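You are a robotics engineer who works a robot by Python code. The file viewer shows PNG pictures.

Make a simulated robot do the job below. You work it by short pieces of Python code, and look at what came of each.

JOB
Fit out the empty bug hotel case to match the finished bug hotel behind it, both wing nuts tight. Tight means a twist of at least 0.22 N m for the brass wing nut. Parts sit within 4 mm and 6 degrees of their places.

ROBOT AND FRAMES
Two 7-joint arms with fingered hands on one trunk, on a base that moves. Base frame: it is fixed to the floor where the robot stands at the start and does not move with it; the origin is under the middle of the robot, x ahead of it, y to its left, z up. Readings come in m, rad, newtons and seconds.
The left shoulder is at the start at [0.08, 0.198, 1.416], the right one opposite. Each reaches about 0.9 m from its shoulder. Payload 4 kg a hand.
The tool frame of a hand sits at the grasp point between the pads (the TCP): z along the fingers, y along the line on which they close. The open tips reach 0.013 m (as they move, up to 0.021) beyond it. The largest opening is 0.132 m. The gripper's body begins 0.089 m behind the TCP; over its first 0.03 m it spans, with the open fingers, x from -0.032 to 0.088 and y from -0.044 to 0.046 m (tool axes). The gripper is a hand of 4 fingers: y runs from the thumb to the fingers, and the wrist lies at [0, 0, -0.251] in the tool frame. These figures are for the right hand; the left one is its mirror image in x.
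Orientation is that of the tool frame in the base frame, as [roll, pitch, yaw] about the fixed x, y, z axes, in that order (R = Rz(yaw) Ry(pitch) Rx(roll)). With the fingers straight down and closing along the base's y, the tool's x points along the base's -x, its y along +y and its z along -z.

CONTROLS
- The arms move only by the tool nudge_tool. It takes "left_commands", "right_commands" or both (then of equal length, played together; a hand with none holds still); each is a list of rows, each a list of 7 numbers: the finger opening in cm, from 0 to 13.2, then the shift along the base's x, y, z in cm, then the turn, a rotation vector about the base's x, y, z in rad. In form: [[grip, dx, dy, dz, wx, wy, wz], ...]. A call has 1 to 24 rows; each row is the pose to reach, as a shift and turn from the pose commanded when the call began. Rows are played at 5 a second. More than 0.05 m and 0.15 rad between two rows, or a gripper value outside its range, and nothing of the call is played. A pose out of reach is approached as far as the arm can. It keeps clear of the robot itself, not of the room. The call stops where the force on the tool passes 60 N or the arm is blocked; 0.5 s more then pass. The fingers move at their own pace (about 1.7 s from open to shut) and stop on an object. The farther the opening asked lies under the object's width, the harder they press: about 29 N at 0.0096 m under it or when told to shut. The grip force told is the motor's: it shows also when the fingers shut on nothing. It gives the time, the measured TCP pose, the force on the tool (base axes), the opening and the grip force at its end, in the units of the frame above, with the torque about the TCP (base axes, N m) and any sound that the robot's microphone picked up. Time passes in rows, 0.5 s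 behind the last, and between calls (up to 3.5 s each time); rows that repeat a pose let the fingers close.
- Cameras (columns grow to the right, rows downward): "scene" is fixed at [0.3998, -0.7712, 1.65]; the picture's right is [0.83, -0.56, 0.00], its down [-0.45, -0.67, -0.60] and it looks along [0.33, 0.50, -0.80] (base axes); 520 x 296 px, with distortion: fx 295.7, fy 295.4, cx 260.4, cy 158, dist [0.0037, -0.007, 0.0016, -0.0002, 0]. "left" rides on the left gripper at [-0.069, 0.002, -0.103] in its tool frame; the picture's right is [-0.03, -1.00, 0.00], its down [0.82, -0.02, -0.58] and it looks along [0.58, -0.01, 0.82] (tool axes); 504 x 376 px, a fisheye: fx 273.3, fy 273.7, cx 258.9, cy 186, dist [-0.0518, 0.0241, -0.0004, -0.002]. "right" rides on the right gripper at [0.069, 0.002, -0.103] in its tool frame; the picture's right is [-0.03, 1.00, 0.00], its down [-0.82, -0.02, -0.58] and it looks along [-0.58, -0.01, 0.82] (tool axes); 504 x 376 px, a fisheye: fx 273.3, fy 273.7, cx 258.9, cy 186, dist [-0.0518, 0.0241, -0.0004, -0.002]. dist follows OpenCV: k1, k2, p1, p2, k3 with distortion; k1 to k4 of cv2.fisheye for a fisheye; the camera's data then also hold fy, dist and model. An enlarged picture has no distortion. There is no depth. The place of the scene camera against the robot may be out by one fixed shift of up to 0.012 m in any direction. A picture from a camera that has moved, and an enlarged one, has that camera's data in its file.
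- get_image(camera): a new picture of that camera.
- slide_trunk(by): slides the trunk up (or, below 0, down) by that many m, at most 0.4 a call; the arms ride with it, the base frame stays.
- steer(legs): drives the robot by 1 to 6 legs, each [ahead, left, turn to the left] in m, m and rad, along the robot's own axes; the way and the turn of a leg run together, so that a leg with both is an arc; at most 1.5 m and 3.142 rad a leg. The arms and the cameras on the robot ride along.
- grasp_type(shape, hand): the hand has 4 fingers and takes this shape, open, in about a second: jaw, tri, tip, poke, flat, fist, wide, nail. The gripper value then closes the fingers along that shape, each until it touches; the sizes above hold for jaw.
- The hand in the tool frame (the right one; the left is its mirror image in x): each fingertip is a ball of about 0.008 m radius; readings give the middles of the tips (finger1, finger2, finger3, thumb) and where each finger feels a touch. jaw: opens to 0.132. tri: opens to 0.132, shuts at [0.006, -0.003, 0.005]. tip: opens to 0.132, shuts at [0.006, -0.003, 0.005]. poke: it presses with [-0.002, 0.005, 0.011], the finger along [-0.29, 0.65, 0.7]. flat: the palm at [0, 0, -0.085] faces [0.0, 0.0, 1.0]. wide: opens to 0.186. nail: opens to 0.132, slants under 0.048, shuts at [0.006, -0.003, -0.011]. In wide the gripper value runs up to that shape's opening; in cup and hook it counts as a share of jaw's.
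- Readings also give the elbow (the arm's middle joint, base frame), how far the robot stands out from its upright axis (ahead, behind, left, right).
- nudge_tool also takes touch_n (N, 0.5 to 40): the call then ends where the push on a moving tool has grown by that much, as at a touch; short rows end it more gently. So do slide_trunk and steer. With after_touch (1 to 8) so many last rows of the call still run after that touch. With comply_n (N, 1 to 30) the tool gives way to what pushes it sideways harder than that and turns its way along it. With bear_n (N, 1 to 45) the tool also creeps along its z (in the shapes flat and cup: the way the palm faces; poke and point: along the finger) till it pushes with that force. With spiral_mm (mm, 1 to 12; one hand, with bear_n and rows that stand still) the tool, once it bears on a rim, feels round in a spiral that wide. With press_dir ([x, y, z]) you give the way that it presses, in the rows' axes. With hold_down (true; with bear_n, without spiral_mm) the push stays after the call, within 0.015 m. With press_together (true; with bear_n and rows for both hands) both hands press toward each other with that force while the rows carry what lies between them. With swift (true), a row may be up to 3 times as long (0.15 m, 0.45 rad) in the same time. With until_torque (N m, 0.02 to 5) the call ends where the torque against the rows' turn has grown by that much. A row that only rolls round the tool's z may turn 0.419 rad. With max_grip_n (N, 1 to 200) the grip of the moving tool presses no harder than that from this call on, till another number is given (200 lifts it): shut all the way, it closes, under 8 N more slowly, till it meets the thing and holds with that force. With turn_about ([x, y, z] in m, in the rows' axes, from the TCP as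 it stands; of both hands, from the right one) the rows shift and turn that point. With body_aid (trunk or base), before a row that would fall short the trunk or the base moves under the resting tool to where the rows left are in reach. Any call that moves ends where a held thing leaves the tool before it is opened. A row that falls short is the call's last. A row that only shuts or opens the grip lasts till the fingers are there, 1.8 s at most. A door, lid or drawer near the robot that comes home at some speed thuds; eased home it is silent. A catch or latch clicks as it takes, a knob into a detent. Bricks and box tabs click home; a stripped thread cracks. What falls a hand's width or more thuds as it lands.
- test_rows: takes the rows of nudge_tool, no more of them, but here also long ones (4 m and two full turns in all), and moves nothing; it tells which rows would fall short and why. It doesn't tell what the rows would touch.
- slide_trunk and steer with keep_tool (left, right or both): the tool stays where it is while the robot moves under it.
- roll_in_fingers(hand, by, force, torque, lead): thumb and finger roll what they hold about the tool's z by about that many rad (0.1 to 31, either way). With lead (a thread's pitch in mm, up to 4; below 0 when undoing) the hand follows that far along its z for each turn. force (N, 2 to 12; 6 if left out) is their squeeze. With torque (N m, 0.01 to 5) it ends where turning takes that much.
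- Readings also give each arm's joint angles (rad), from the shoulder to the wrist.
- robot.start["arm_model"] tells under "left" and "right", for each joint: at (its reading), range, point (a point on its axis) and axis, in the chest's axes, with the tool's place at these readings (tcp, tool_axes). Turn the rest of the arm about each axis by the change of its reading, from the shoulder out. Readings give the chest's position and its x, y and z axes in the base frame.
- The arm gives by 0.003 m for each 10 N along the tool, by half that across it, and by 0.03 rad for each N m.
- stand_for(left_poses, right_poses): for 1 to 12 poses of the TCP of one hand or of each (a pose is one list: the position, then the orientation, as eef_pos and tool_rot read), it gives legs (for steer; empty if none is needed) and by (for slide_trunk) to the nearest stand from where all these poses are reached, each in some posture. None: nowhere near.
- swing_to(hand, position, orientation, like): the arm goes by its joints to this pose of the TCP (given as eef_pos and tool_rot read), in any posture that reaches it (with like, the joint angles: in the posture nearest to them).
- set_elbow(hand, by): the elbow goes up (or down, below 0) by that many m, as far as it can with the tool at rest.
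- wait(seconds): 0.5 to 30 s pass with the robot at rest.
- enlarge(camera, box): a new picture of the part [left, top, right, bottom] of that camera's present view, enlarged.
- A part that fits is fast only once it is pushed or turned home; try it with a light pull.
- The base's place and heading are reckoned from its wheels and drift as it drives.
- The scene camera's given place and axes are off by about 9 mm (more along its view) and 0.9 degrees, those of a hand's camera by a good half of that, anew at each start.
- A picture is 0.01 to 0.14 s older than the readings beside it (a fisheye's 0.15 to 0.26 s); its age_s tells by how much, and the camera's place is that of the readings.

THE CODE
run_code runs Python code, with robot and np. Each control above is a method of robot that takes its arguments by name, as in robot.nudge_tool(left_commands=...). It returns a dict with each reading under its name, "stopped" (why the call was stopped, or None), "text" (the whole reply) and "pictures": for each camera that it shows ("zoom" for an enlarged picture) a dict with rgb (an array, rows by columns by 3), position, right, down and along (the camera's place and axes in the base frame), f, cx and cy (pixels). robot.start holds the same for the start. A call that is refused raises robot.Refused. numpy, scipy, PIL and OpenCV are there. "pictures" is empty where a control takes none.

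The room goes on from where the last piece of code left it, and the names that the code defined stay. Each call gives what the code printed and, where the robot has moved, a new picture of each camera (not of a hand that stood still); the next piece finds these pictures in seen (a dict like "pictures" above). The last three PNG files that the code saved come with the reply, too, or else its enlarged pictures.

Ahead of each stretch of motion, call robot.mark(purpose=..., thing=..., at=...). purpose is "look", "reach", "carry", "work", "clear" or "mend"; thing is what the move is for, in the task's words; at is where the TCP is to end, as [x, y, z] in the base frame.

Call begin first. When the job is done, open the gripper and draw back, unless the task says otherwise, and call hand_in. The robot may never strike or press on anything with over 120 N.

Request:
begin()

```text
The code runs in /workdir/runs/start0.
clock: 0.0
left_eef_pos: [0.5253, 0.0576, 0.9863]
left_tool_rot: [3.141, 0.0, 3.141]
left_force: [0.6, 0.9, 0.2]
left_wrist_torque: [0.0, 0.01, 0.0]
left_gripper_width: 0.1319
left_gripper_force: 0.1
left_shape: jaw
left_fingertips: [[-0.0186, 0.0743, 0.0045], [0.0179, 0.0741, 0.0044], [0.0182, -0.0741, 0.0058], [-0.0181, -0.0741, 0.0051]]
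left_joint angles: [-0.304, 0.347, 0.211, 1.477, 1.934, 2.766, -2.475]
left_elbow: [0.2483, 0.1459, 1.1336]
right_eef_pos: [0.3629, -0.2826, 1.0215]
right_tool_rot: [-3.141, -0.001, -3.14]
right_force: [0.6, -0.2, 0.1]
right_wrist_torque: [0.0, 0.02, -0.02]
right_gripper_width: 0.1317
right_gripper_force: 0.1
right_shape: jaw
right_fingertips: [[0.0179, 0.0742, 0.0051], [-0.0183, 0.0743, 0.0051], [-0.018, -0.0741, 0.0048], [0.0177, -0.0745, 0.0048]]
right_joint angles: [0.293, -0.712, 1.244, 1.531, 1.848, 2.861, -0.017]
right_elbow: [0.0835, -0.1993, 1.162]
trunk travel left (down, up): [-0.825, 0.015]
robot x, y, heading: [0.0027, -0.0053, 0.002]
stands out: [0.621, 0.275, 0.282, 0.366]
chest position: [0.003, -0.0008, 1.4159]
chest axes: [[1.0, 0.0, -0.0018], [0.0, 1.0, 0.0005], [0.0018, -0.0005, 1.0]]
at 0 s; pictures: scene, right, left
```

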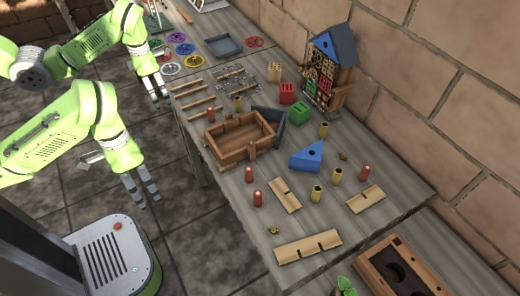

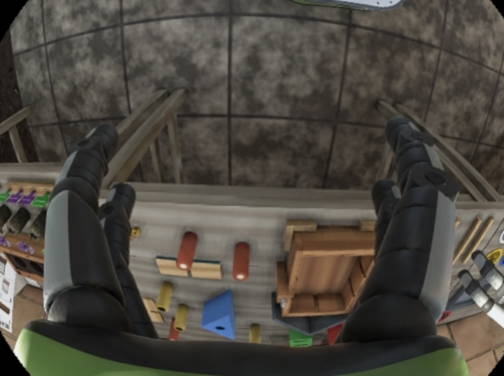

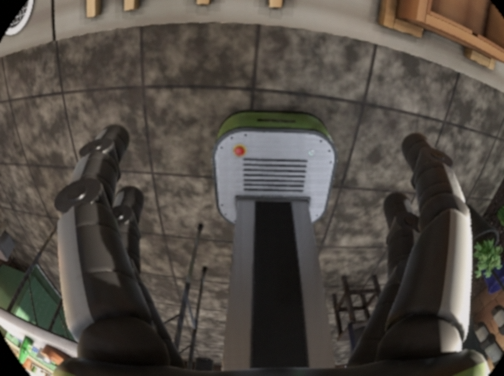

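```python
import json
print({k:(v if k not in('pictures','text','arm_model') else None) for k,v in robot.start.items()})
for c,p in robot.start['pictures'].items():
    print(c,{k:v for k,v in p.items() if k!='rgb'})
print(robot.start['arm_model'])
r=robot.enlarge(camera='scene',box=[280,10,380,125])
print(r['text']); print({k:v for k,v in r['pictures']['zoom'].items() if k!='rgb'}, r['pictures']['zoom']['rgb'].shape)
r=robot.enlarge(camera='scene',box=[190,90,300,185])
r=robot.enlarge(camera='scene',box=[160,50,320,135])
```

```text
{'stopped': None, 'text': None, 'clock': 0.0, 'left_eef_pos': [0.5253, 0.0576, 0.9863], 'left_tool_rot': [3.141, 0.0, 3.141], 'left_force': [0.6, 0.9, 0.2], 'left_wrist_torque': [0.0, 0.01, 0.0], 'left_gripper_width': 0.1319, 'left_gripper_force': 0.1, 'left_shape': 'jaw', 'left_fingertips': [[-0.0186, 0.0743, 0.0045], [0.0179, 0.0741, 0.0044], [0.0182, -0.0741, 0.0058], [-0.0181, -0.0741, 0.0051]], 'left_joint angles': [-0.304, 0.347, 0.211, 1.477, 1.934, 2.766, -2.475], 'left_elbow': [0.2483, 0.1459, 1.1336], 'right_eef_pos': [0.3629, -0.2826, 1.0215], 'right_tool_rot': [-3.141, -0.001, -3.14], 'right_force': [0.6, -0.2, 0.1], 'right_wrist_torque': [0.0, 0.02, -0.02], 'right_gripper_width': 0.1317, 'right_gripper_force': 0.1, 'right_shape': 'jaw', 'right_fingertips': [[0.0179, 0.0742, 0.0051], [-0.0183, 0.0743, 0.0051], [-0.018, -0.0741, 0.0048], [0.0177, -0.0745, 0.0048]], 'right_joint angles': [0.293, -0.712, 1.244, 1.531, 1.848, 2.861, -0.017], 'right_elbow': [0.0835, -0.1993, 1.162], 'trunk travel left (down, up)': [-0.825, 0.015], 'robot x, y, heading': [0.0027, -0.0053, 0.002], 'stands out': [0.621, 0.275, 0.282, 0.366], 'chest position': [0.003, -0.0008, 1.4159], 'chest axes': [[1.0, 0.0, -0.0018], [0.0, 1.0, 0.0005], [0.0018, -0.0005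, 1.0]], 'pictures': None, 'arm_model': None}
scene {'position': array([ 0.3998, -0.7712,  1.65  ]), 'right': array([ 0.8316, -0.5554,  0.    ]), 'down': array([-0.4451, -0.6664, -0.5982]), 'along': array([ 0.3322,  0.4974, -0.8014]), 'f': 295.7, 'cx': 260.4, 'cy': 158.0, 'fy': 295.4, 'dist': array([ 0.0037, -0.007 ,  0.0016, -0.0002,  0.    ]), 'model': 'radial', 'age_s': 0.017}
right {'position': array([ 0.2926, -0.281 ,  1.1273]), 'right': array([2.520e-02, 9.997e-01, 3.000e-04]), 'down': array([ 0.8161, -0.0208,  0.5775]), 'along': array([ 0.5773, -0.0143, -0.8164]), 'f': 273.3, 'cx': 258.9, 'cy': 186.0, 'fy': 273.7, 'dist': array([-0.0518,  0.0241, -0.0004, -0.002 ]), 'model': 'fisheye', 'age_s': 0.223}
left {'position': array([0.5966, 0.0609, 1.09  ]), 'right': array([ 2.550e-02, -9.997e-01, -9.000e-04]), 'down': array([-0.8153, -0.0213,  0.5787]), 'along': array([-0.5785, -0.014 , -0.8156]), 'f': 273.3, 'cx': 258.9, 'cy': 186.0, 'fy': 273.7, 'dist': array([-0.0518,  0.0241, -0.0004, -0.002 ]), 'model': 'fisheye', 'age_s': 0.204}
{'left': {'at': [-0.30351, 0.34767, 0.21084, 1.47725, 1.9333, 2.76635, -2.4754], 'range': [[-1.8675, 1.8675], [-1.15192, 2.16421], [-0.45379, 1.65806], [0.03491, 2.56563], [-2.86234, 2.86234], [-2.86234, 2.86234], [-3.00197, 3.00197]], 'point': [[0.0772, 0.1984, 0.1002], [0.0774, 0.1983, 0.0002], [0.1323, 0.1811, -0.1576], [0.2466, 0.1453, -0.2807], [0.3453, 0.1144, -0.2689], [0.5221, 0.0591, -0.1755], [0.5223, 0.059, -0.2455]], 'axis': [[-0.0018, 0.0005, 1.0], [-0.2988, -0.9543, 0.0], [-0.2988, -0.9543, 0.0], [-0.2988, -0.9543, 0.0], [-0.8522, 0.2668, -0.4501], [-0.6823, 0.5354, 0.4979], [-0.0029, 0.0007, 1.0]], 'slides': [False, False, False, False, False, False, False], 'tcp': [0.5228, 0.0589, -0.4269], 'tool_axes': [[-1.0, -0.0001, -0.0029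], [-0.0001, 1.0, -0.0006], [0.0029, -0.0007, -1.0]]}, 'right': {'at': [0.29322, -0.71297, 1.24459, 1.52996, 1.84743, 2.8599, -0.01658], 'range': [[-1.8675, 1.8675], [-1.15192, 2.16421], [-0.45379, 1.65806], [0.03491, 2.56563], [-2.86234, 2.86234], [-2.86234, 2.86234], [-3.00197, 3.00197]], 'point': [[0.0772, -0.1967, 0.1004], [0.0774, -0.1968, 0.0004], [-0.0275, -0.1651, -0.1269], [0.084, -0.1987, -0.2531], [0.1826, -0.2285, -0.2387], [0.3576, -0.2814, -0.1405], [0.3578, -0.2814, -0.2105]], 'axis': [[0.0018, -0.0005, -1.0], [-0.2891, -0.9573, 0.0], [-0.2891, -0.9573, 0.0], [-0.2891, -0.9573, 0.0], [0.8433, -0.2547, 0.4732], [0.8675, -0.0149, -0.4972], [0.0035, -0.0006, -1.0]], 'slides': [False, False, False, False, False, False, False], 'tcp': [0.3585, -0.2815, -0.3918], 'tool_axes': [[-1.0, 0.0002, -0.0035], [0.0002, 1.0, -0.0006], [0.0035, -0.0006, -1.0]]}}
2.56 times; it has an f, cx and cy of its own
{'position': array([ 0.3998, -0.7712,  1.65  ]), 'right': array([ 0.8316, -0.5554,  0.    ]), 'down': array([-0.4451, -0.6664, -0.5982]), 'along': array([ 0.3322,  0.4974, -0.8014]), 'f': 756.1, 'cx': 81.7, 'cy': 379.8, 'age_s': 0.017} (295, 520, 3)
at 0 s; pictures: 002_zoom.png, 003_zoom.png, 004_zoom.png
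```

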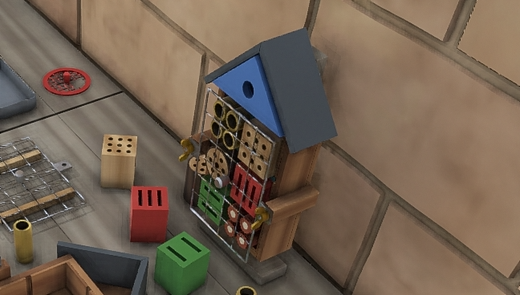

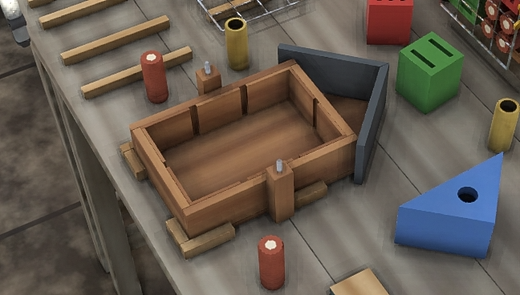

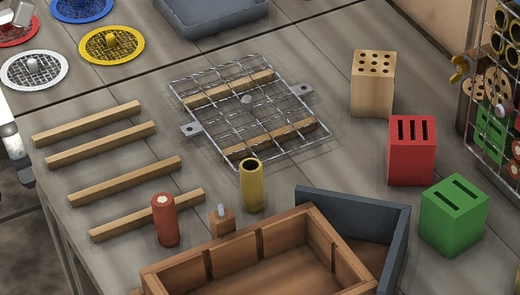

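```python
from PIL import Image
import os
def zoom(cam,box,name=None,scale=2):
    r=robot.enlarge(camera=cam,box=[int(b) for b in box]); p=r['pictures']['zoom']
    if name:
        im=Image.fromarray(p['rgb']); im=im.resize((im.width*scale,im.height*scale),Image.LANCZOS); im.save(name)
    return p
zA=zoom('scene',[295,40,350,120],'a.png',3)
zB=zoom('scene',[235,150,395,275],'b.png',2)
zC=zoom('scene',[275,110,385,205],'c.png',2)
```

```text
at 0 s; pictures: a.png, b.png, c.png
```

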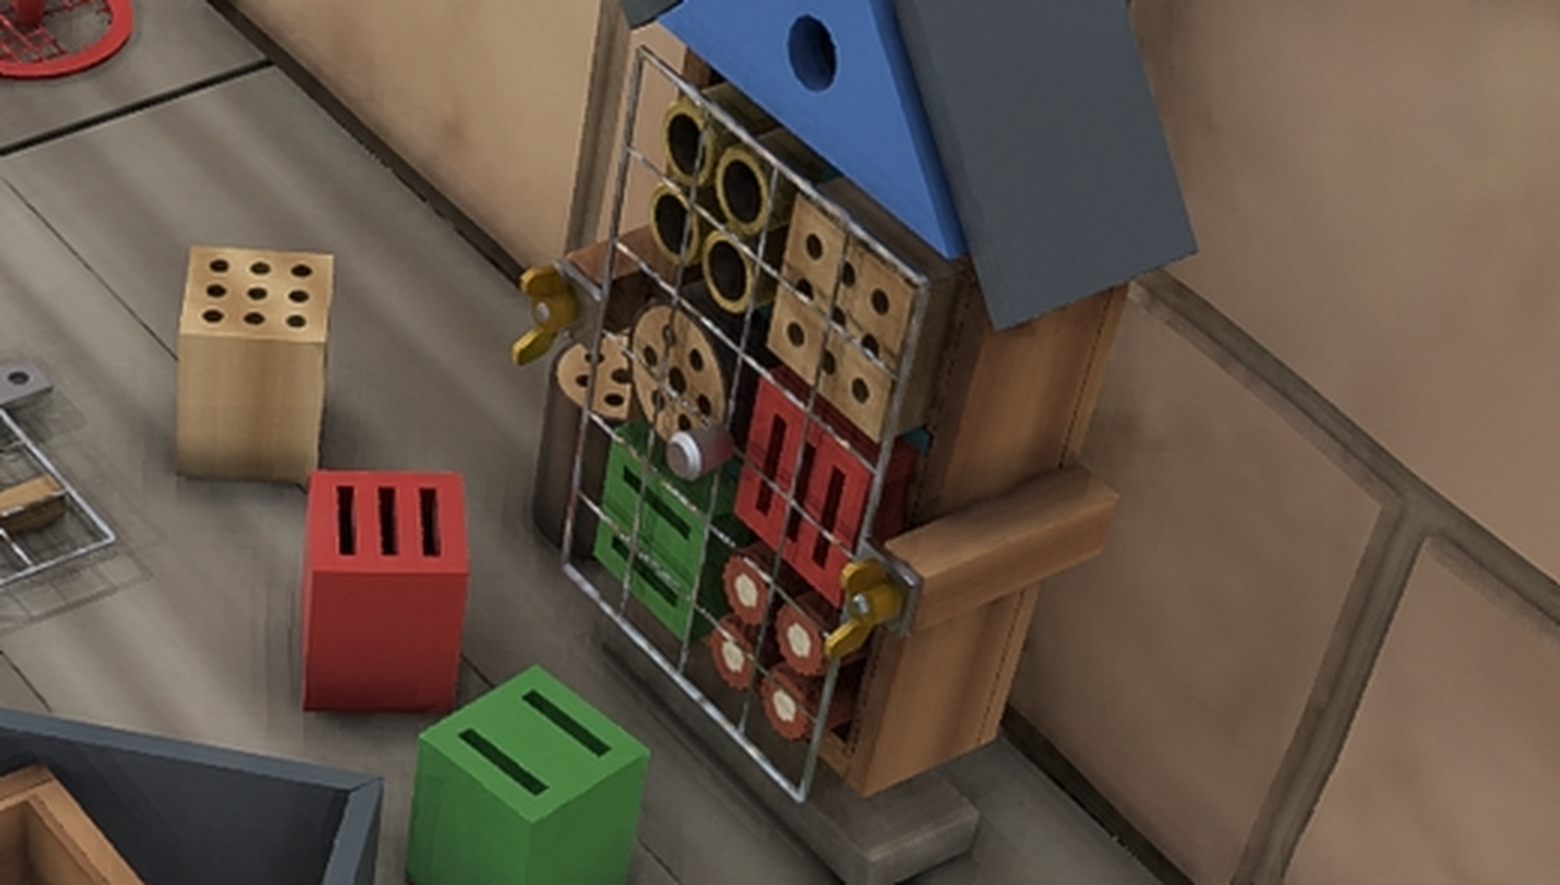

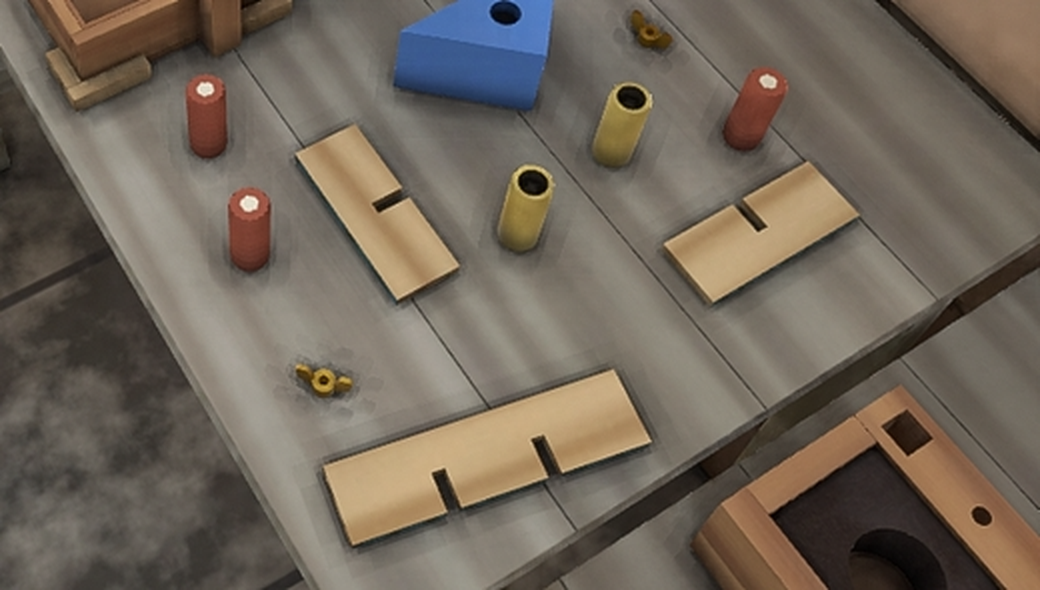

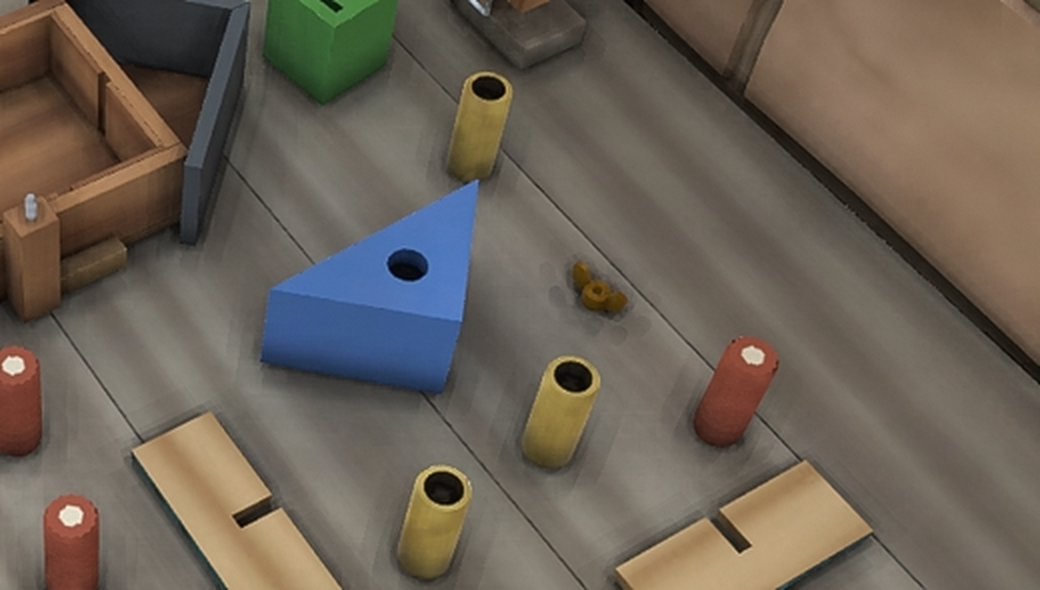

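```python
zD=zoom('scene',[198,105,288,170],'a.png',3)
zE=zoom('scene',[165,58,265,125],'b.png',3)
zF=zoom('right',[140,190,380,350],'c.png',3)
print(zD['f'],zF['f'],zF['rgb'].shape)
```

```text
1341.3 448.9 (504, 504, 3)
at 0 s; pictures: a.png, b.png, c.png
```

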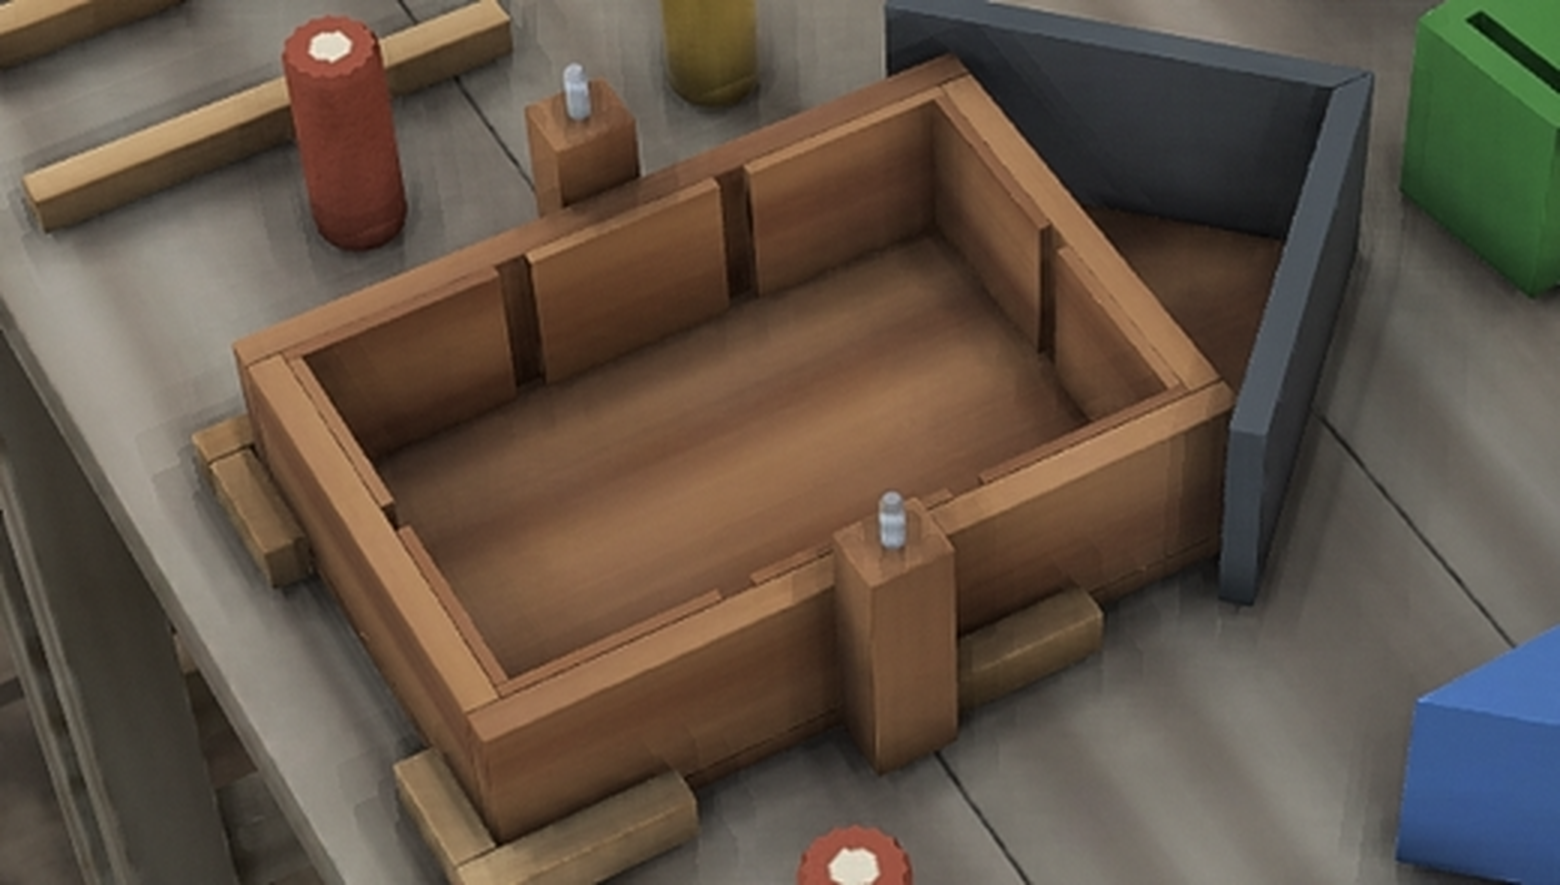

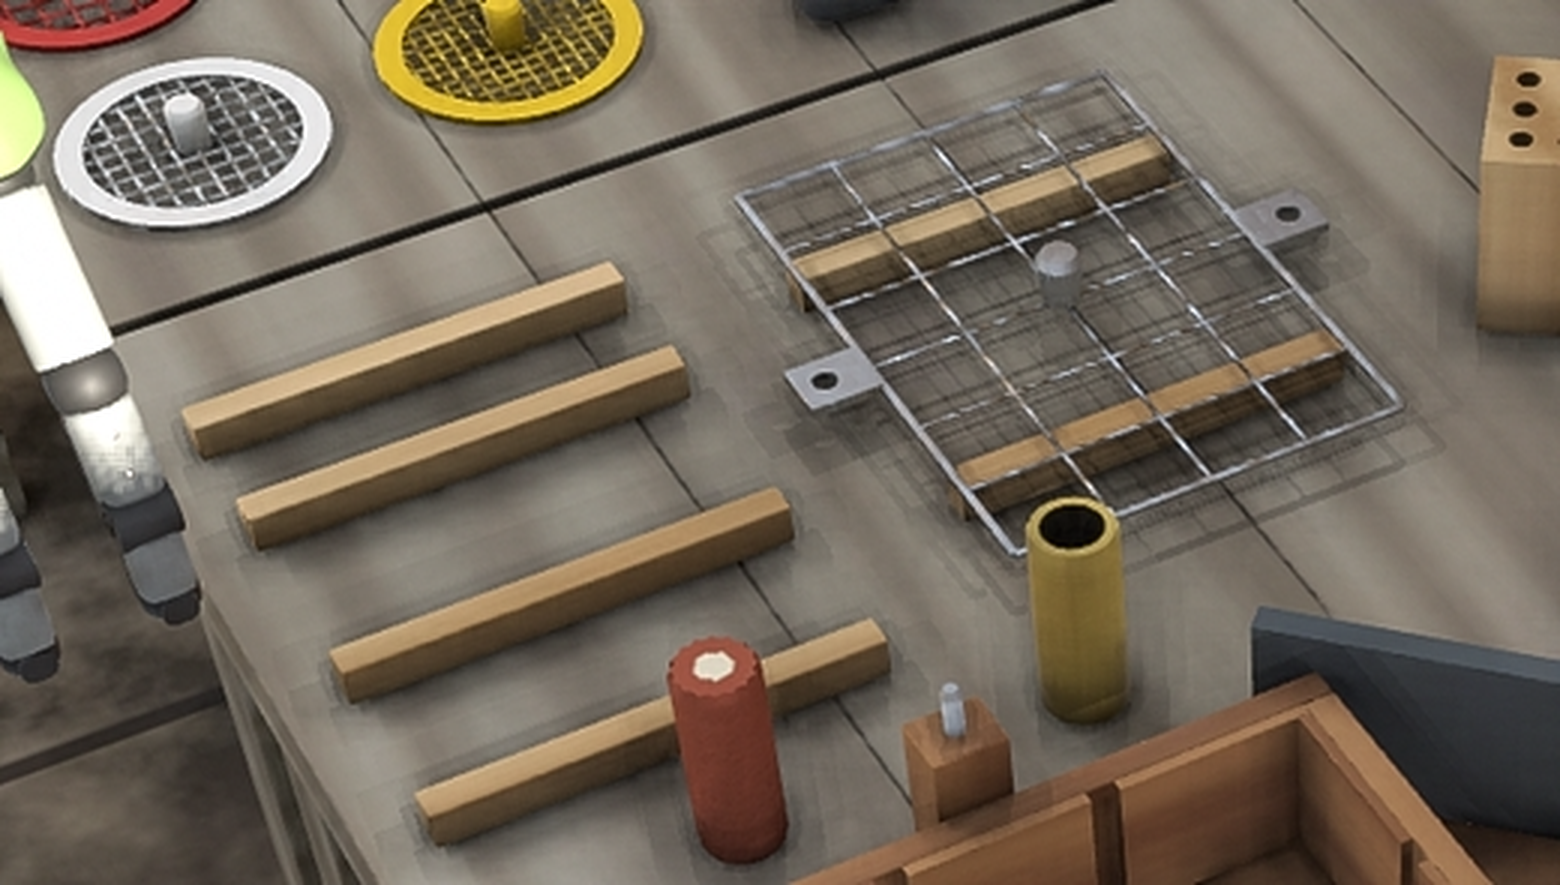

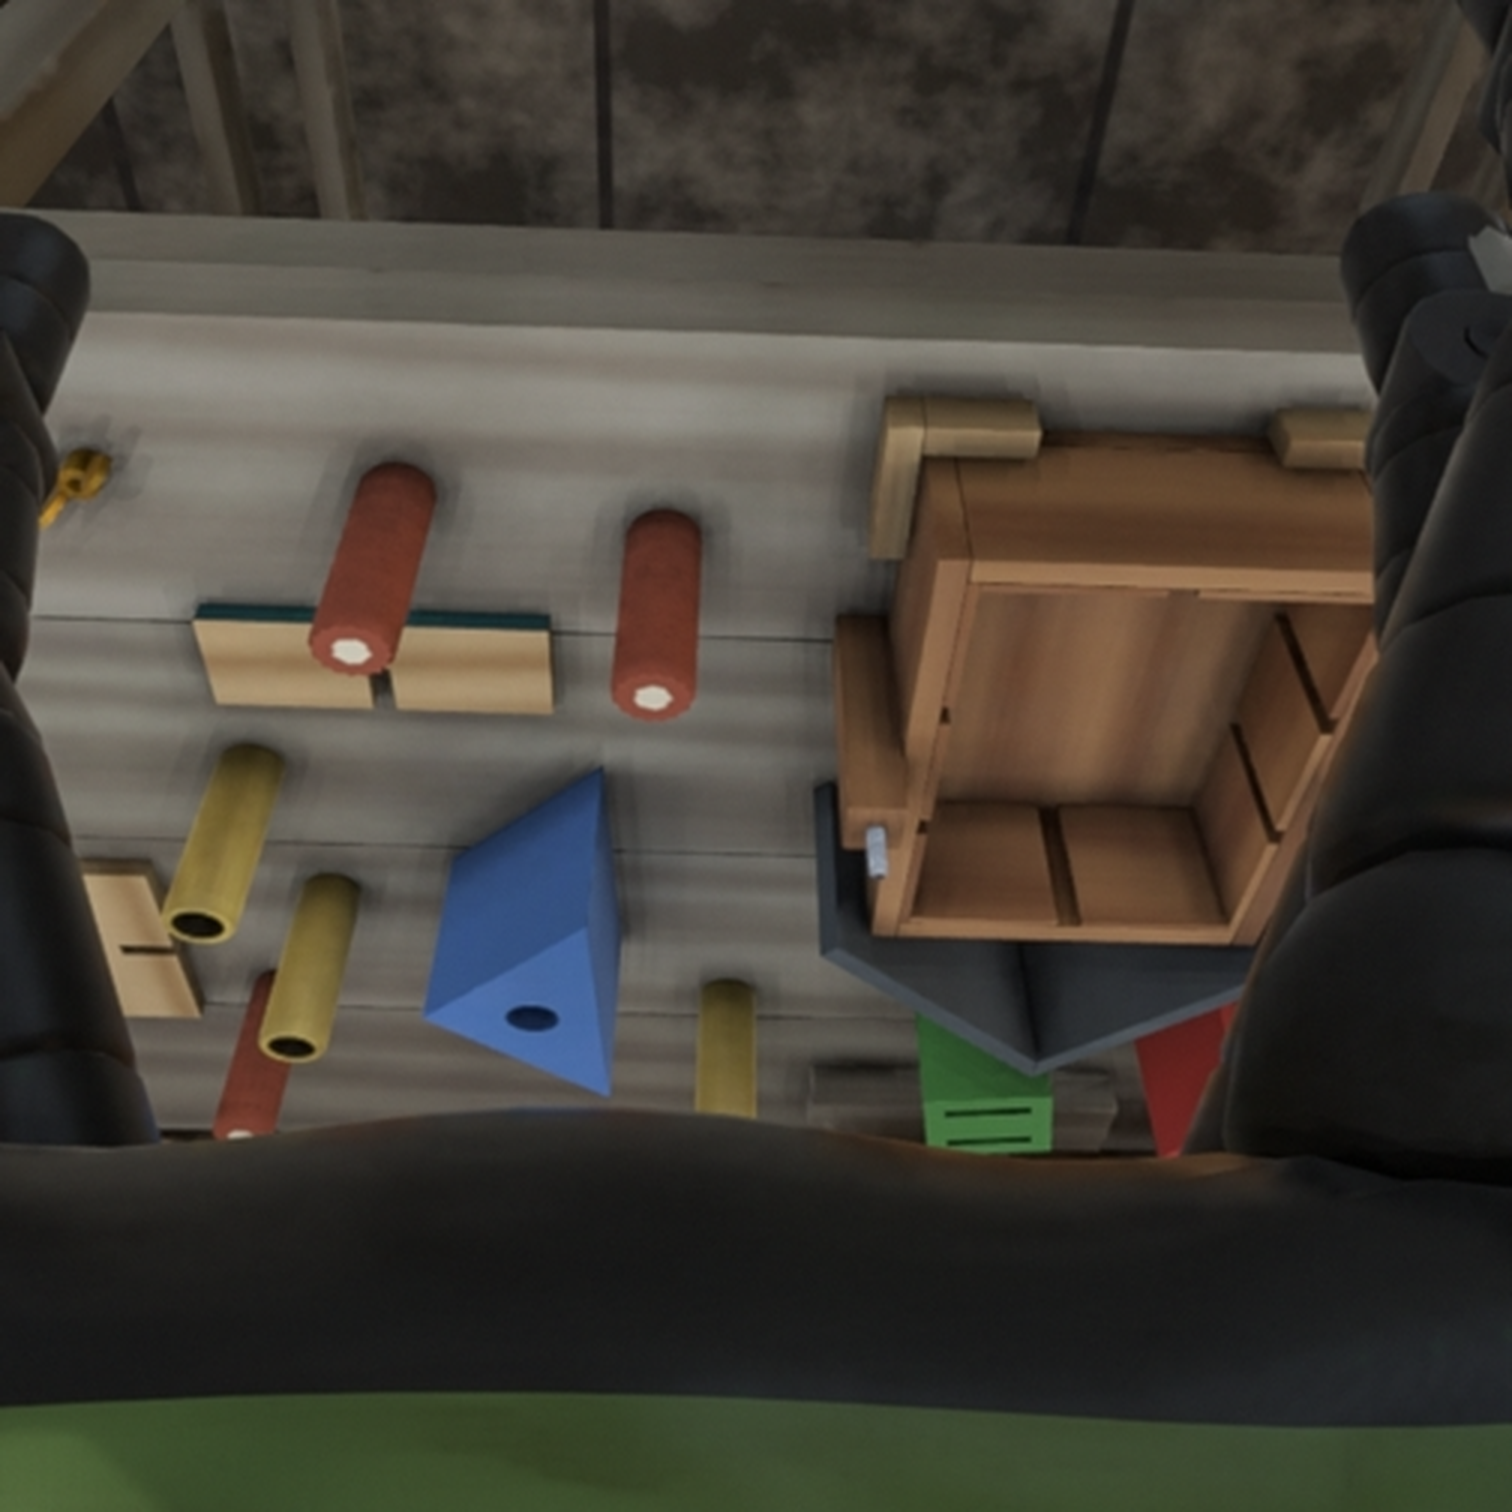

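```python
import numpy as np, cv2
from scipy.spatial.transform import Rotation as Rot
from scipy.optimize import least_squares
np.set_printoptions(precision=4,suppress=True,linewidth=160)
def camR(p): 
    M=np.array([p['right'],p['down'],p['along']]).T
    U,S,Vt=np.linalg.svd(M); return U@Vt
def ray0(p,u,v,s=1):
    u=(u+0.5)/s-0.5; v=(v+0.5)/s-0.5
    K=np.array([[p['f'],0,p['cx']],[0,p.get('fy',p['f']),p['cy']],[0,0,1]])
    if p.get('model')=='fisheye':
        x,y=cv2.fisheye.undistortPoints(np.array([[[u,v]]],float),K,np.array(p['dist'],float))[0,0]
    elif p.get('model')=='radial':
        x,y=cv2.undistortPoints(np.array([[[u,v]]],float),K,np.array(p['dist'],float))[0,0]
    else:
        x,y=(u-p['cx'])/p['f'],(v-p['cy'])/p['f']
    d=camR(p)@np.array([x,y,1.]); return np.array(p['position'],float),d/np.linalg.norm(d)
def tri(rays):
    A=np.zeros((3,3));b=np.zeros(3)
    for o,d in rays:
        M=np.eye(3)-np.outer(d,d);A+=M;b+=M@o
    X=np.linalg.solve(A,b)
    return X,[round(1000*np.linalg.norm(np.cross(X-o,d)),1) for o,d in rays]
def onz(r,z):
    o,d=r; return o+d*(z-o[2])/d[2]
print({k:v for k,v in zF.items() if k!='rgb'})
prs={'case_nr':((zD,483,740,3),(zF,938,560,3)),'case_fr':((zD,1233,402,3),(zF,873,935,3)),
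'studR':((zD,892,495,3),(zF,878,876,3)),'stick2':((zD,853,866,3),(zF,652,697,3)),
'stick3':((zB,249,203,2),(zF,350,651,3)),'tube3':((zC,443,487,2),(zF,197,924,3)),'tube4':((zC,573,377,2),(zF,292,1047,3)),
'gablehole':((zC,408,264,2),(zF,532,1018,3)),'gA':((zC,271,289,2),(zF,587,927,3)),'gB':((zC,462,320,2),(zF,426,1016,3)),'gC':((zC,478,181,2),(zF,609,1095,3)),
'gAbot':((zC,262,359,2),(zF,602,768,3)),
'd1a':((zB,296,154,2),(zF,550,630,3)),'d1b':((zB,398,295,2),(zF,194,619,3)),'d1c':((zB,459,265,2),(zF,217,703,3)),'d1d':((zB,356,125,2),(zF,553,712,3)),
'nut1':((zB,323,380,2),(zF,80,478,3)),'roofapex':((zD,1372,72,3),(zF,1035,1075,3))}
for k,v in prs.items(): print(k,*tri([ray0(*a) for a in v]))
```

```text
{'position': array([ 0.2926, -0.281 ,  1.1273]), 'right': array([0.0252, 0.9997, 0.0003]), 'down': array([ 0.8161, -0.0208,  0.5775]), 'along': array([ 0.5773, -0.0143, -0.8164]), 'f': 448.9, 'cx': 249.0, 'cy': 76.3, 'age_s': 0.223}
case_nr [ 0.6094 -0.2255  0.8629] [np.float64(9.8), np.float64(9.8)]
case_fr [ 0.8239 -0.2387  0.8636] [np.float64(9.5), np.float64(9.5)]
studR [ 0.7182 -0.2424  0.8991] [np.float64(10.1), np.float64(10.1)]
stick2 [ 0.6593 -0.3131  0.8737] [np.float64(10.4), np.float64(10.4)]
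stick3 [ 0.6336 -0.4028  0.8746] [np.float64(10.5), np.float64(10.5)]
tube3 [ 0.7932 -0.491   0.8736] [np.float64(11.3), np.float64(11.3)]
tube4 [ 0.8916 -0.4778  0.8732] [np.float64(10.7), np.float64(10.7)]
gablehole [ 0.8693 -0.3754  0.8731] [np.float64(10.7), np.float64(10.7)]
gA [ 0.7995 -0.3471  0.8722] [np.float64(10.0), np.float64(10.0)]
gB [ 0.8694 -0.4187  0.8718] [np.float64(10.7), np.float64(10.7)]
gC [ 0.9403 -0.3509  0.8722] [np.float64(9.7), np.float64(9.7)]
gAbot [ 0.7992 -0.3469  0.8071] [np.float64(10.5), np.float64(10.5)]
d1a [ 0.7031 -0.3578  0.8124] [np.float64(9.8), np.float64(9.8)]
d1b [ 0.6936 -0.4854  0.8145] [np.float64(11.8), np.float64(11.8)]
d1c [ 0.7417 -0.4899  0.8146] [np.float64(10.6), np.float64(10.6)]
d1d [ 0.7524 -0.3619  0.8125] [np.float64(9.9), np.float64(9.9)]
nut1 [ 0.6194 -0.5045  0.8148] [np.float64(10.6), np.float64(10.6)]
roofapex [ 0.921  -0.1685  0.8731] [np.float64(8.6), np.float64(8.6)]
at 0 s; pictures: none, as the robot has not moved
```

```python
from PIL import ImageDraw
def proj0(p,X,s=1):
    X=np.atleast_2d(X); Y=(X-np.array(p['position']))@camR(p)
    K=np.array([[p['f'],0,p['cx']],[0,p.get('fy',p['f']),p['cy']],[0,0,1]])
    if p.get('model')=='fisheye':
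        r=np.hypot(Y[:,0],Y[:,1]); th=np.arctan2(r,Y[:,2]); k=p['dist']
        td=th*(1+k[0]*th**2+k[1]*th**4+k[2]*th**6+k[3]*th**8)
        uv=np.c_[K[0,0]*td*Y[:,0]/r+K[0,2],K[1,1]*td*Y[:,1]/r+K[1,2]]
    elif p.get('model')=='radial':
        uv=cv2.projectPoints(Y,np.zeros(3),np.zeros(3),K,np.array(p['dist'],float))[0][:,0]
    else:
        uv=np.c_[K[0,0]*Y[:,0]/Y[:,2]+K[0,2],K[1,1]*Y[:,1]/Y[:,2]+K[1,2]]
    return (uv+0.5)*s-0.5
def pose(r,h): return np.array(r[h+'_eef_pos']),Rot.from_euler('xyz',r[h+'_tool_rot']).as_matrix()
def tips(r,h):
    p,R=pose(r,h); return p+np.array(r[h+'_fingertips'])@R.T
def show(p,name,s=3,pts=None,rad=None,pr=None):
    pr=pr or proj0
    im=Image.fromarray(p['rgb']); im=im.resize((im.width*s,im.height*s),Image.LANCZOS); d=ImageDraw.Draw(im)
    if pts is not None:
        for X in pts:
            u,v=pr(p,X,s)[0]; 
            rr=4 if rad is None else rad*p['f']*s/((X-p['position'])@p['along'])
            d.ellipse([u-rr,v-rr,u+rr,v+rr],outline=(255,0,255)); d.point([u,v],fill=(255,255,0))
    im.save(name)
S0=robot.start
zG=zoom('scene',[100,165,190,215]); show(zG,'a.png',3,tips(S0,'right'),0.008)
zH=zoom('scene',[115,68,205,118]); show(zH,'b.png',3,tips(S0,'left'),0.008)
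show(S0['pictures']['right'],'c.png',3,tips(S0,'right'),0.008)
```

```text
at 0 s; pictures: a.png, b.png, c.png
```

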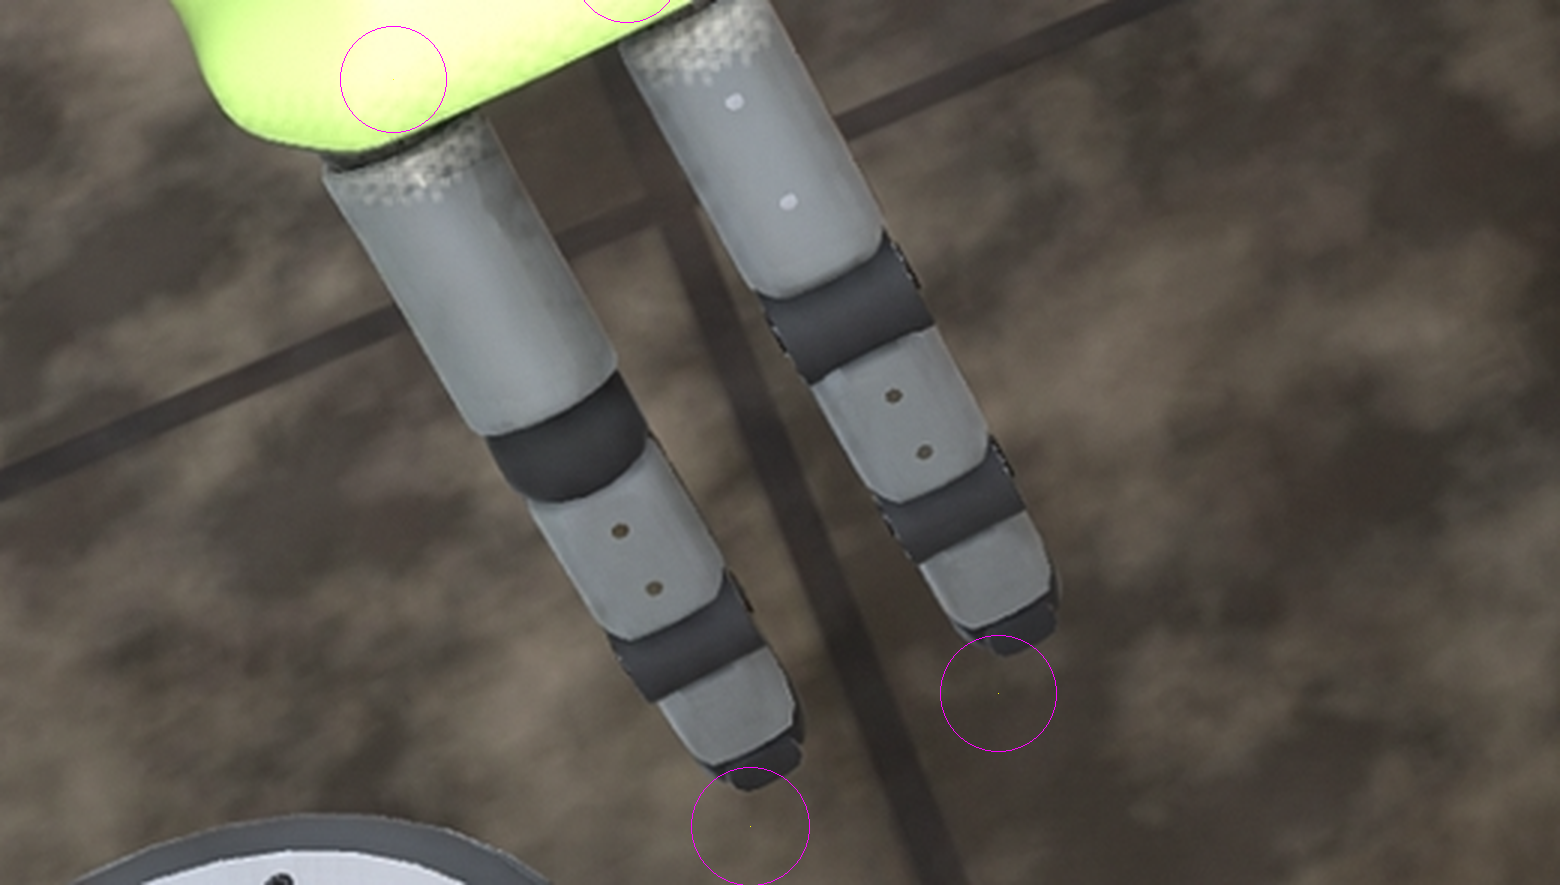

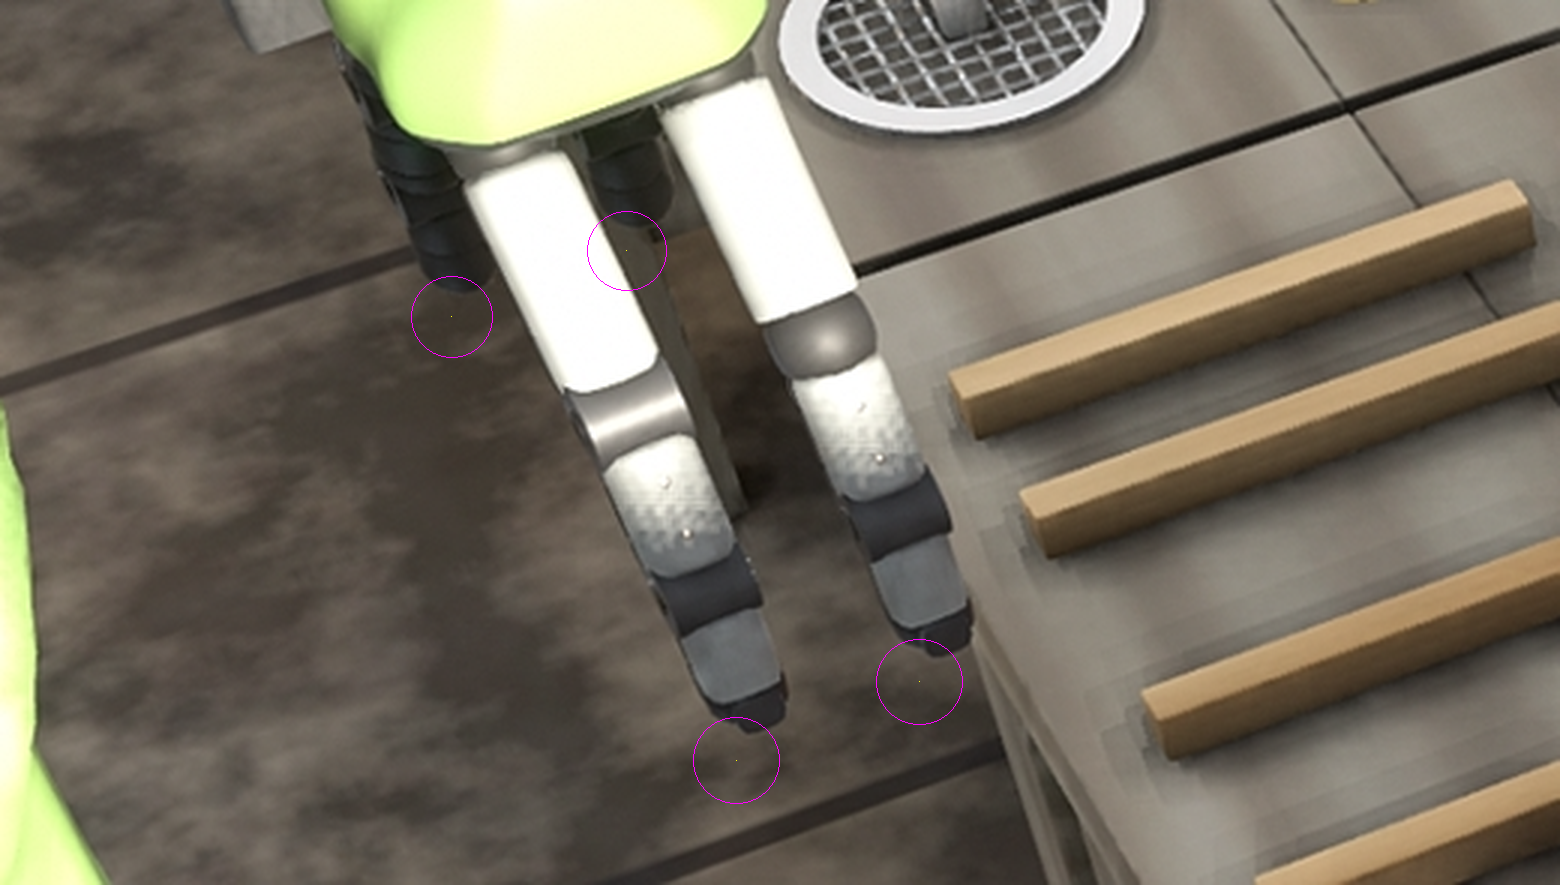

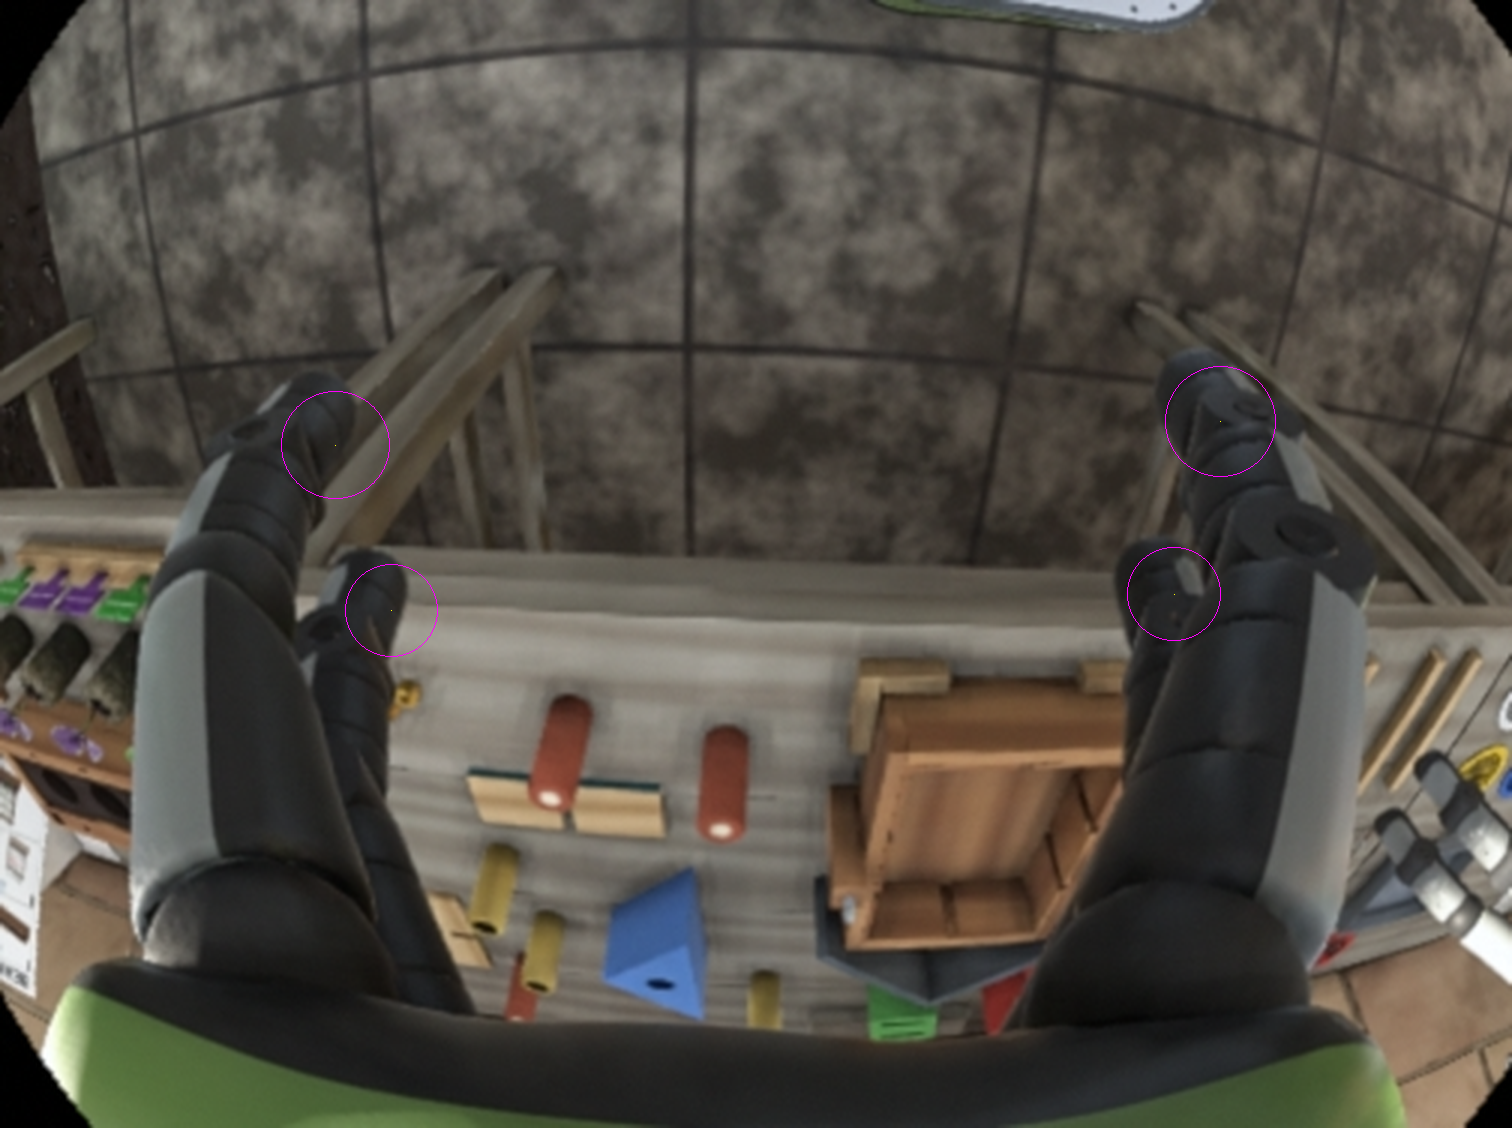

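```python
from scipy.sparse import lil_matrix
# pictures registry: name -> dict(p=picture, cam=, stand=)
PIC={}; OBS=[]; FIX=[]   # OBS: (point, pic, u,v,s, sigma_px_in_zoom)
STAND=[0]
def reg(name,p,cam,r=None):
    PIC[name]=dict(p=p,cam=cam,stand=STAND[0],r=r)
for n,p in dict(zA=zA,zB=zB,zC=zC,zD=zD,zE=zE,zG=zG,zH=zH).items(): reg(n,p,'scene',S0)
reg('zF',zF,'right',S0); reg('r0',S0['pictures']['right'],'right',S0); reg('l0',S0['pictures']['left'],'left',S0)
def ob(pic,s,d,sig=1.0):
    global OBS
    for k,(u,v) in d.items():
        OBS=[o for o in OBS if not(o[0]==k and o[1]==pic)]
        OBS.append((k,pic,u,v,s,sig))
inv={id(v['p']):k for k,v in PIC.items()}
for k,v in prs.items():
    for a in v: ob(inv[id(a[0])],a[3],{k:(a[1],a[2])})
tR=tips(S0,'right'); tL=tips(S0,'left')
# known points: (X, pic,u,v,s,sigma_m)
FIX=[(tR[3],'zG',748,735,3,0.002),(tR[2],'zG',1003,603,3,0.002),
     (tL[3],'zH',742,690,3,0.002),(tL[2],'zH',925,613,3,0.002),(tL[0],'zH',452,252,3,0.002),(tL[1],'zH',625,187,3,0.002),
     (tR[3],'r0',308,420,3,0.002),(tR[2],'r0',366,592,3,0.002),(tR[0],'r0',1207,400,3,0.002),(tR[1],'r0',1160,585,3,0.002)]
CAL={'scene':np.zeros(6),'left':np.zeros(6),'right':np.zeros(6)}; SD={0:np.zeros(3)}
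PTS={}; CONS=[]
def standT(sd,ref=np.array([0.7,-0.2,0.])):
    R=Rot.from_rotvec([0,0,sd[2]]).as_matrix(); return R,ref-R@ref+np.array([sd[0],sd[1],0])
def campose(name,cal=None,sd=None,pd=None):
    cal=cal or CAL; sd=sd or SD; e=PIC[name]; p=e['p']; c=cal[e['cam']]
    if 'R0' not in e: e['R0']=camR(p)
    R0=e['R0']; o=np.array(p['position'])+R0@c[:3]; R=R0@Rot.from_rotvec(c[3:]).as_matrix()
    if e['cam']!='scene':
        Rs,ts=standT(sd[e['stand']]); o=Rs@o+ts; R=Rs@R
    return o,R
def dcam(pic,u,v,s):
    p=PIC[pic]['p']; return camR(p).T@ray0(p,u,v,s)[1]
def ray(pic,u,v,s=3):
    o,R=campose(pic); return o,R@dcam(pic,u,v,s)
def proj(pic,X,s=3):
    o,R=campose(pic); q=dict(PIC[pic]['p']); q['position']=o; q['right'],q['down'],q['along']=R.T
    return proj0(q,X,s)
def BA(verbose=True):
    from collections import Counter
    cnt=Counter(o[0] for o in OBS); names=[k for k in cnt if cnt[k]>=2]
    obs=[(o[0],o[1],dcam(o[1],o[2],o[3],o[4]),o[5]) for o in OBS if o[0] in names]
    fix=[(f[0],f[1],dcam(f[1],f[2],f[3],f[4]),f[5],f[6] if len(f)>6 else PIC[f[1]]['stand']) for f in FIX]
    X0=[tri([ray(o[1],o[2],o[3],o[4]) for o in OBS if o[0]==k])[0] for k in names]
    st=sorted(SD); cams=['scene','left','right']; pics=sorted(set(o[1] for o in obs)|set(f[1] for f in fix))
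    x0=np.r_[np.concatenate([CAL[c] for c in cams]),np.concatenate([SD[k] for k in st]),np.ravel(X0)]
    n0=18+3*len(st); ix={k:i for i,k in enumerate(names)}
    def unpack(x): return {c:x[6*i:6*i+6] for i,c in enumerate(cams)},{k:x[18+3*i:21+3*i] for i,k in enumerate(st)},x[n0:].reshape(-1,3)
    def res(x,raw=False):
        cal,sd,X=unpack(x); cp={n:campose(n,cal,sd) for n in pics}; out=[]; rw=[]
        for k,pic,d,sig in obs:
            o,R=cp[pic]; Y=R.T@(X[ix[k]]-o); e=Y/(Y@d)-d; dist=np.linalg.norm(Y)
            sg=sig*(0.0006 if PIC[pic]['cam']=='scene' else np.hypot(0.0012,0.0005/dist))
            out.append(e/sg); rw.append(np.linalg.norm(e)*dist*1000)
        for Xf,pic,d,sig,stn in fix:
            o,R=cp[pic]; Rs,ts=standT(sd[stn]); Y=R.T@(Rs@Xf+ts-o); e=Y-(Y@d)*d; out.append(e/sig); rw.append(np.linalg.norm(e)*1000)
        if raw: return rw
        out+= [cal['scene']/[.009,.009,.012,.012,.012,.012],cal['left']/[.004,.004,.005,.008,.008,.008],cal['right']/[.004,.004,.005,.008,.008,.008]]
        for k in st: out.append(sd[k]/(1e-5 if k==REF[0] else np.array([.01,.01,.02])))
        P={k:X[i] for k,i in ix.items()}
        for c in CONS:
            try: out.append(np.atleast_1d(c(P)))
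            except KeyError: pass
        return np.concatenate(out)
    sol=least_squares(res,x0,loss='soft_l1',x_scale=0.001,max_nfev=40)
    cal,sd,X=unpack(sol.x); CAL.update(cal); SD.update(sd); PTS.update({k:X[i] for k,i in ix.items()})
    rw=res(sol.x,True)
    if verbose:
        print('cost',round(sol.cost,1),'CAL',CAL,'SD',SD)
        print('big:',[(o[0],o[1],round(r,1)) for o,r in zip(obs,rw) if r>1.2],'fix',np.round(rw[len(obs):],1))
    return names
REF=[0]
def samez(ks,sig=0.0005): return lambda P:(lambda z:(z-z.mean())/sig)(np.array([P[k][2] for k in ks if k in P]))
CONS=[samez(['stick2','stick3','tube3','tube4']),samez(['gA','gB','gC','gablehole']),samez(['d1a','d1b','d1c','d1d']),samez(['case_nr','case_fr'])]
for k in BA(): print(k,PTS[k])
```

```text
cost 108.7 CAL {'scene': array([-0.0011,  0.0148,  0.005 ,  0.001 , -0.003 , -0.0024]), 'left': array([ 0.,  0., -0., -0., -0., -0.]), 'right': array([ 0.0048,  0.0034,  0.0034, -0.0023, -0.0006, -0.0076])} SD {0: array([ 0.,  0., -0.])}
big: [('d1b', 'zF', np.float64(1.6))] fix [ 2.1  1.7 38.9 33.1 40.4 31.6  0.5  0.9  0.5  1.4]
case_nr [ 0.6036 -0.2282  0.8629]
case_fr [ 0.8156 -0.2398  0.863 ]
studR [ 0.7109 -0.2439  0.8984]
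stick2 [ 0.655  -0.3137  0.8715]
stick3 [ 0.6313 -0.4031  0.8715]
tube3 [ 0.7899 -0.4898  0.8714]
tube4 [ 0.8866 -0.4762  0.8714]
gablehole [ 0.8637 -0.3742  0.8707]
gA [ 0.7937 -0.3468  0.8705]
gB [ 0.8637 -0.4176  0.8704]
gC [ 0.9329 -0.35    0.8705]
gAbot [ 0.7938 -0.3469  0.8061]
d1a [ 0.6988 -0.3586  0.8114]
d1b [ 0.6924 -0.4852  0.8116]
d1c [ 0.7395 -0.4895  0.8117]
d1d [ 0.7476 -0.3623  0.8114]
nut1 [ 0.619  -0.5054  0.8113]
roofapex [ 0.9101 -0.1705  0.8728]
at 0 s; pictures: none, as the robot has not moved
```

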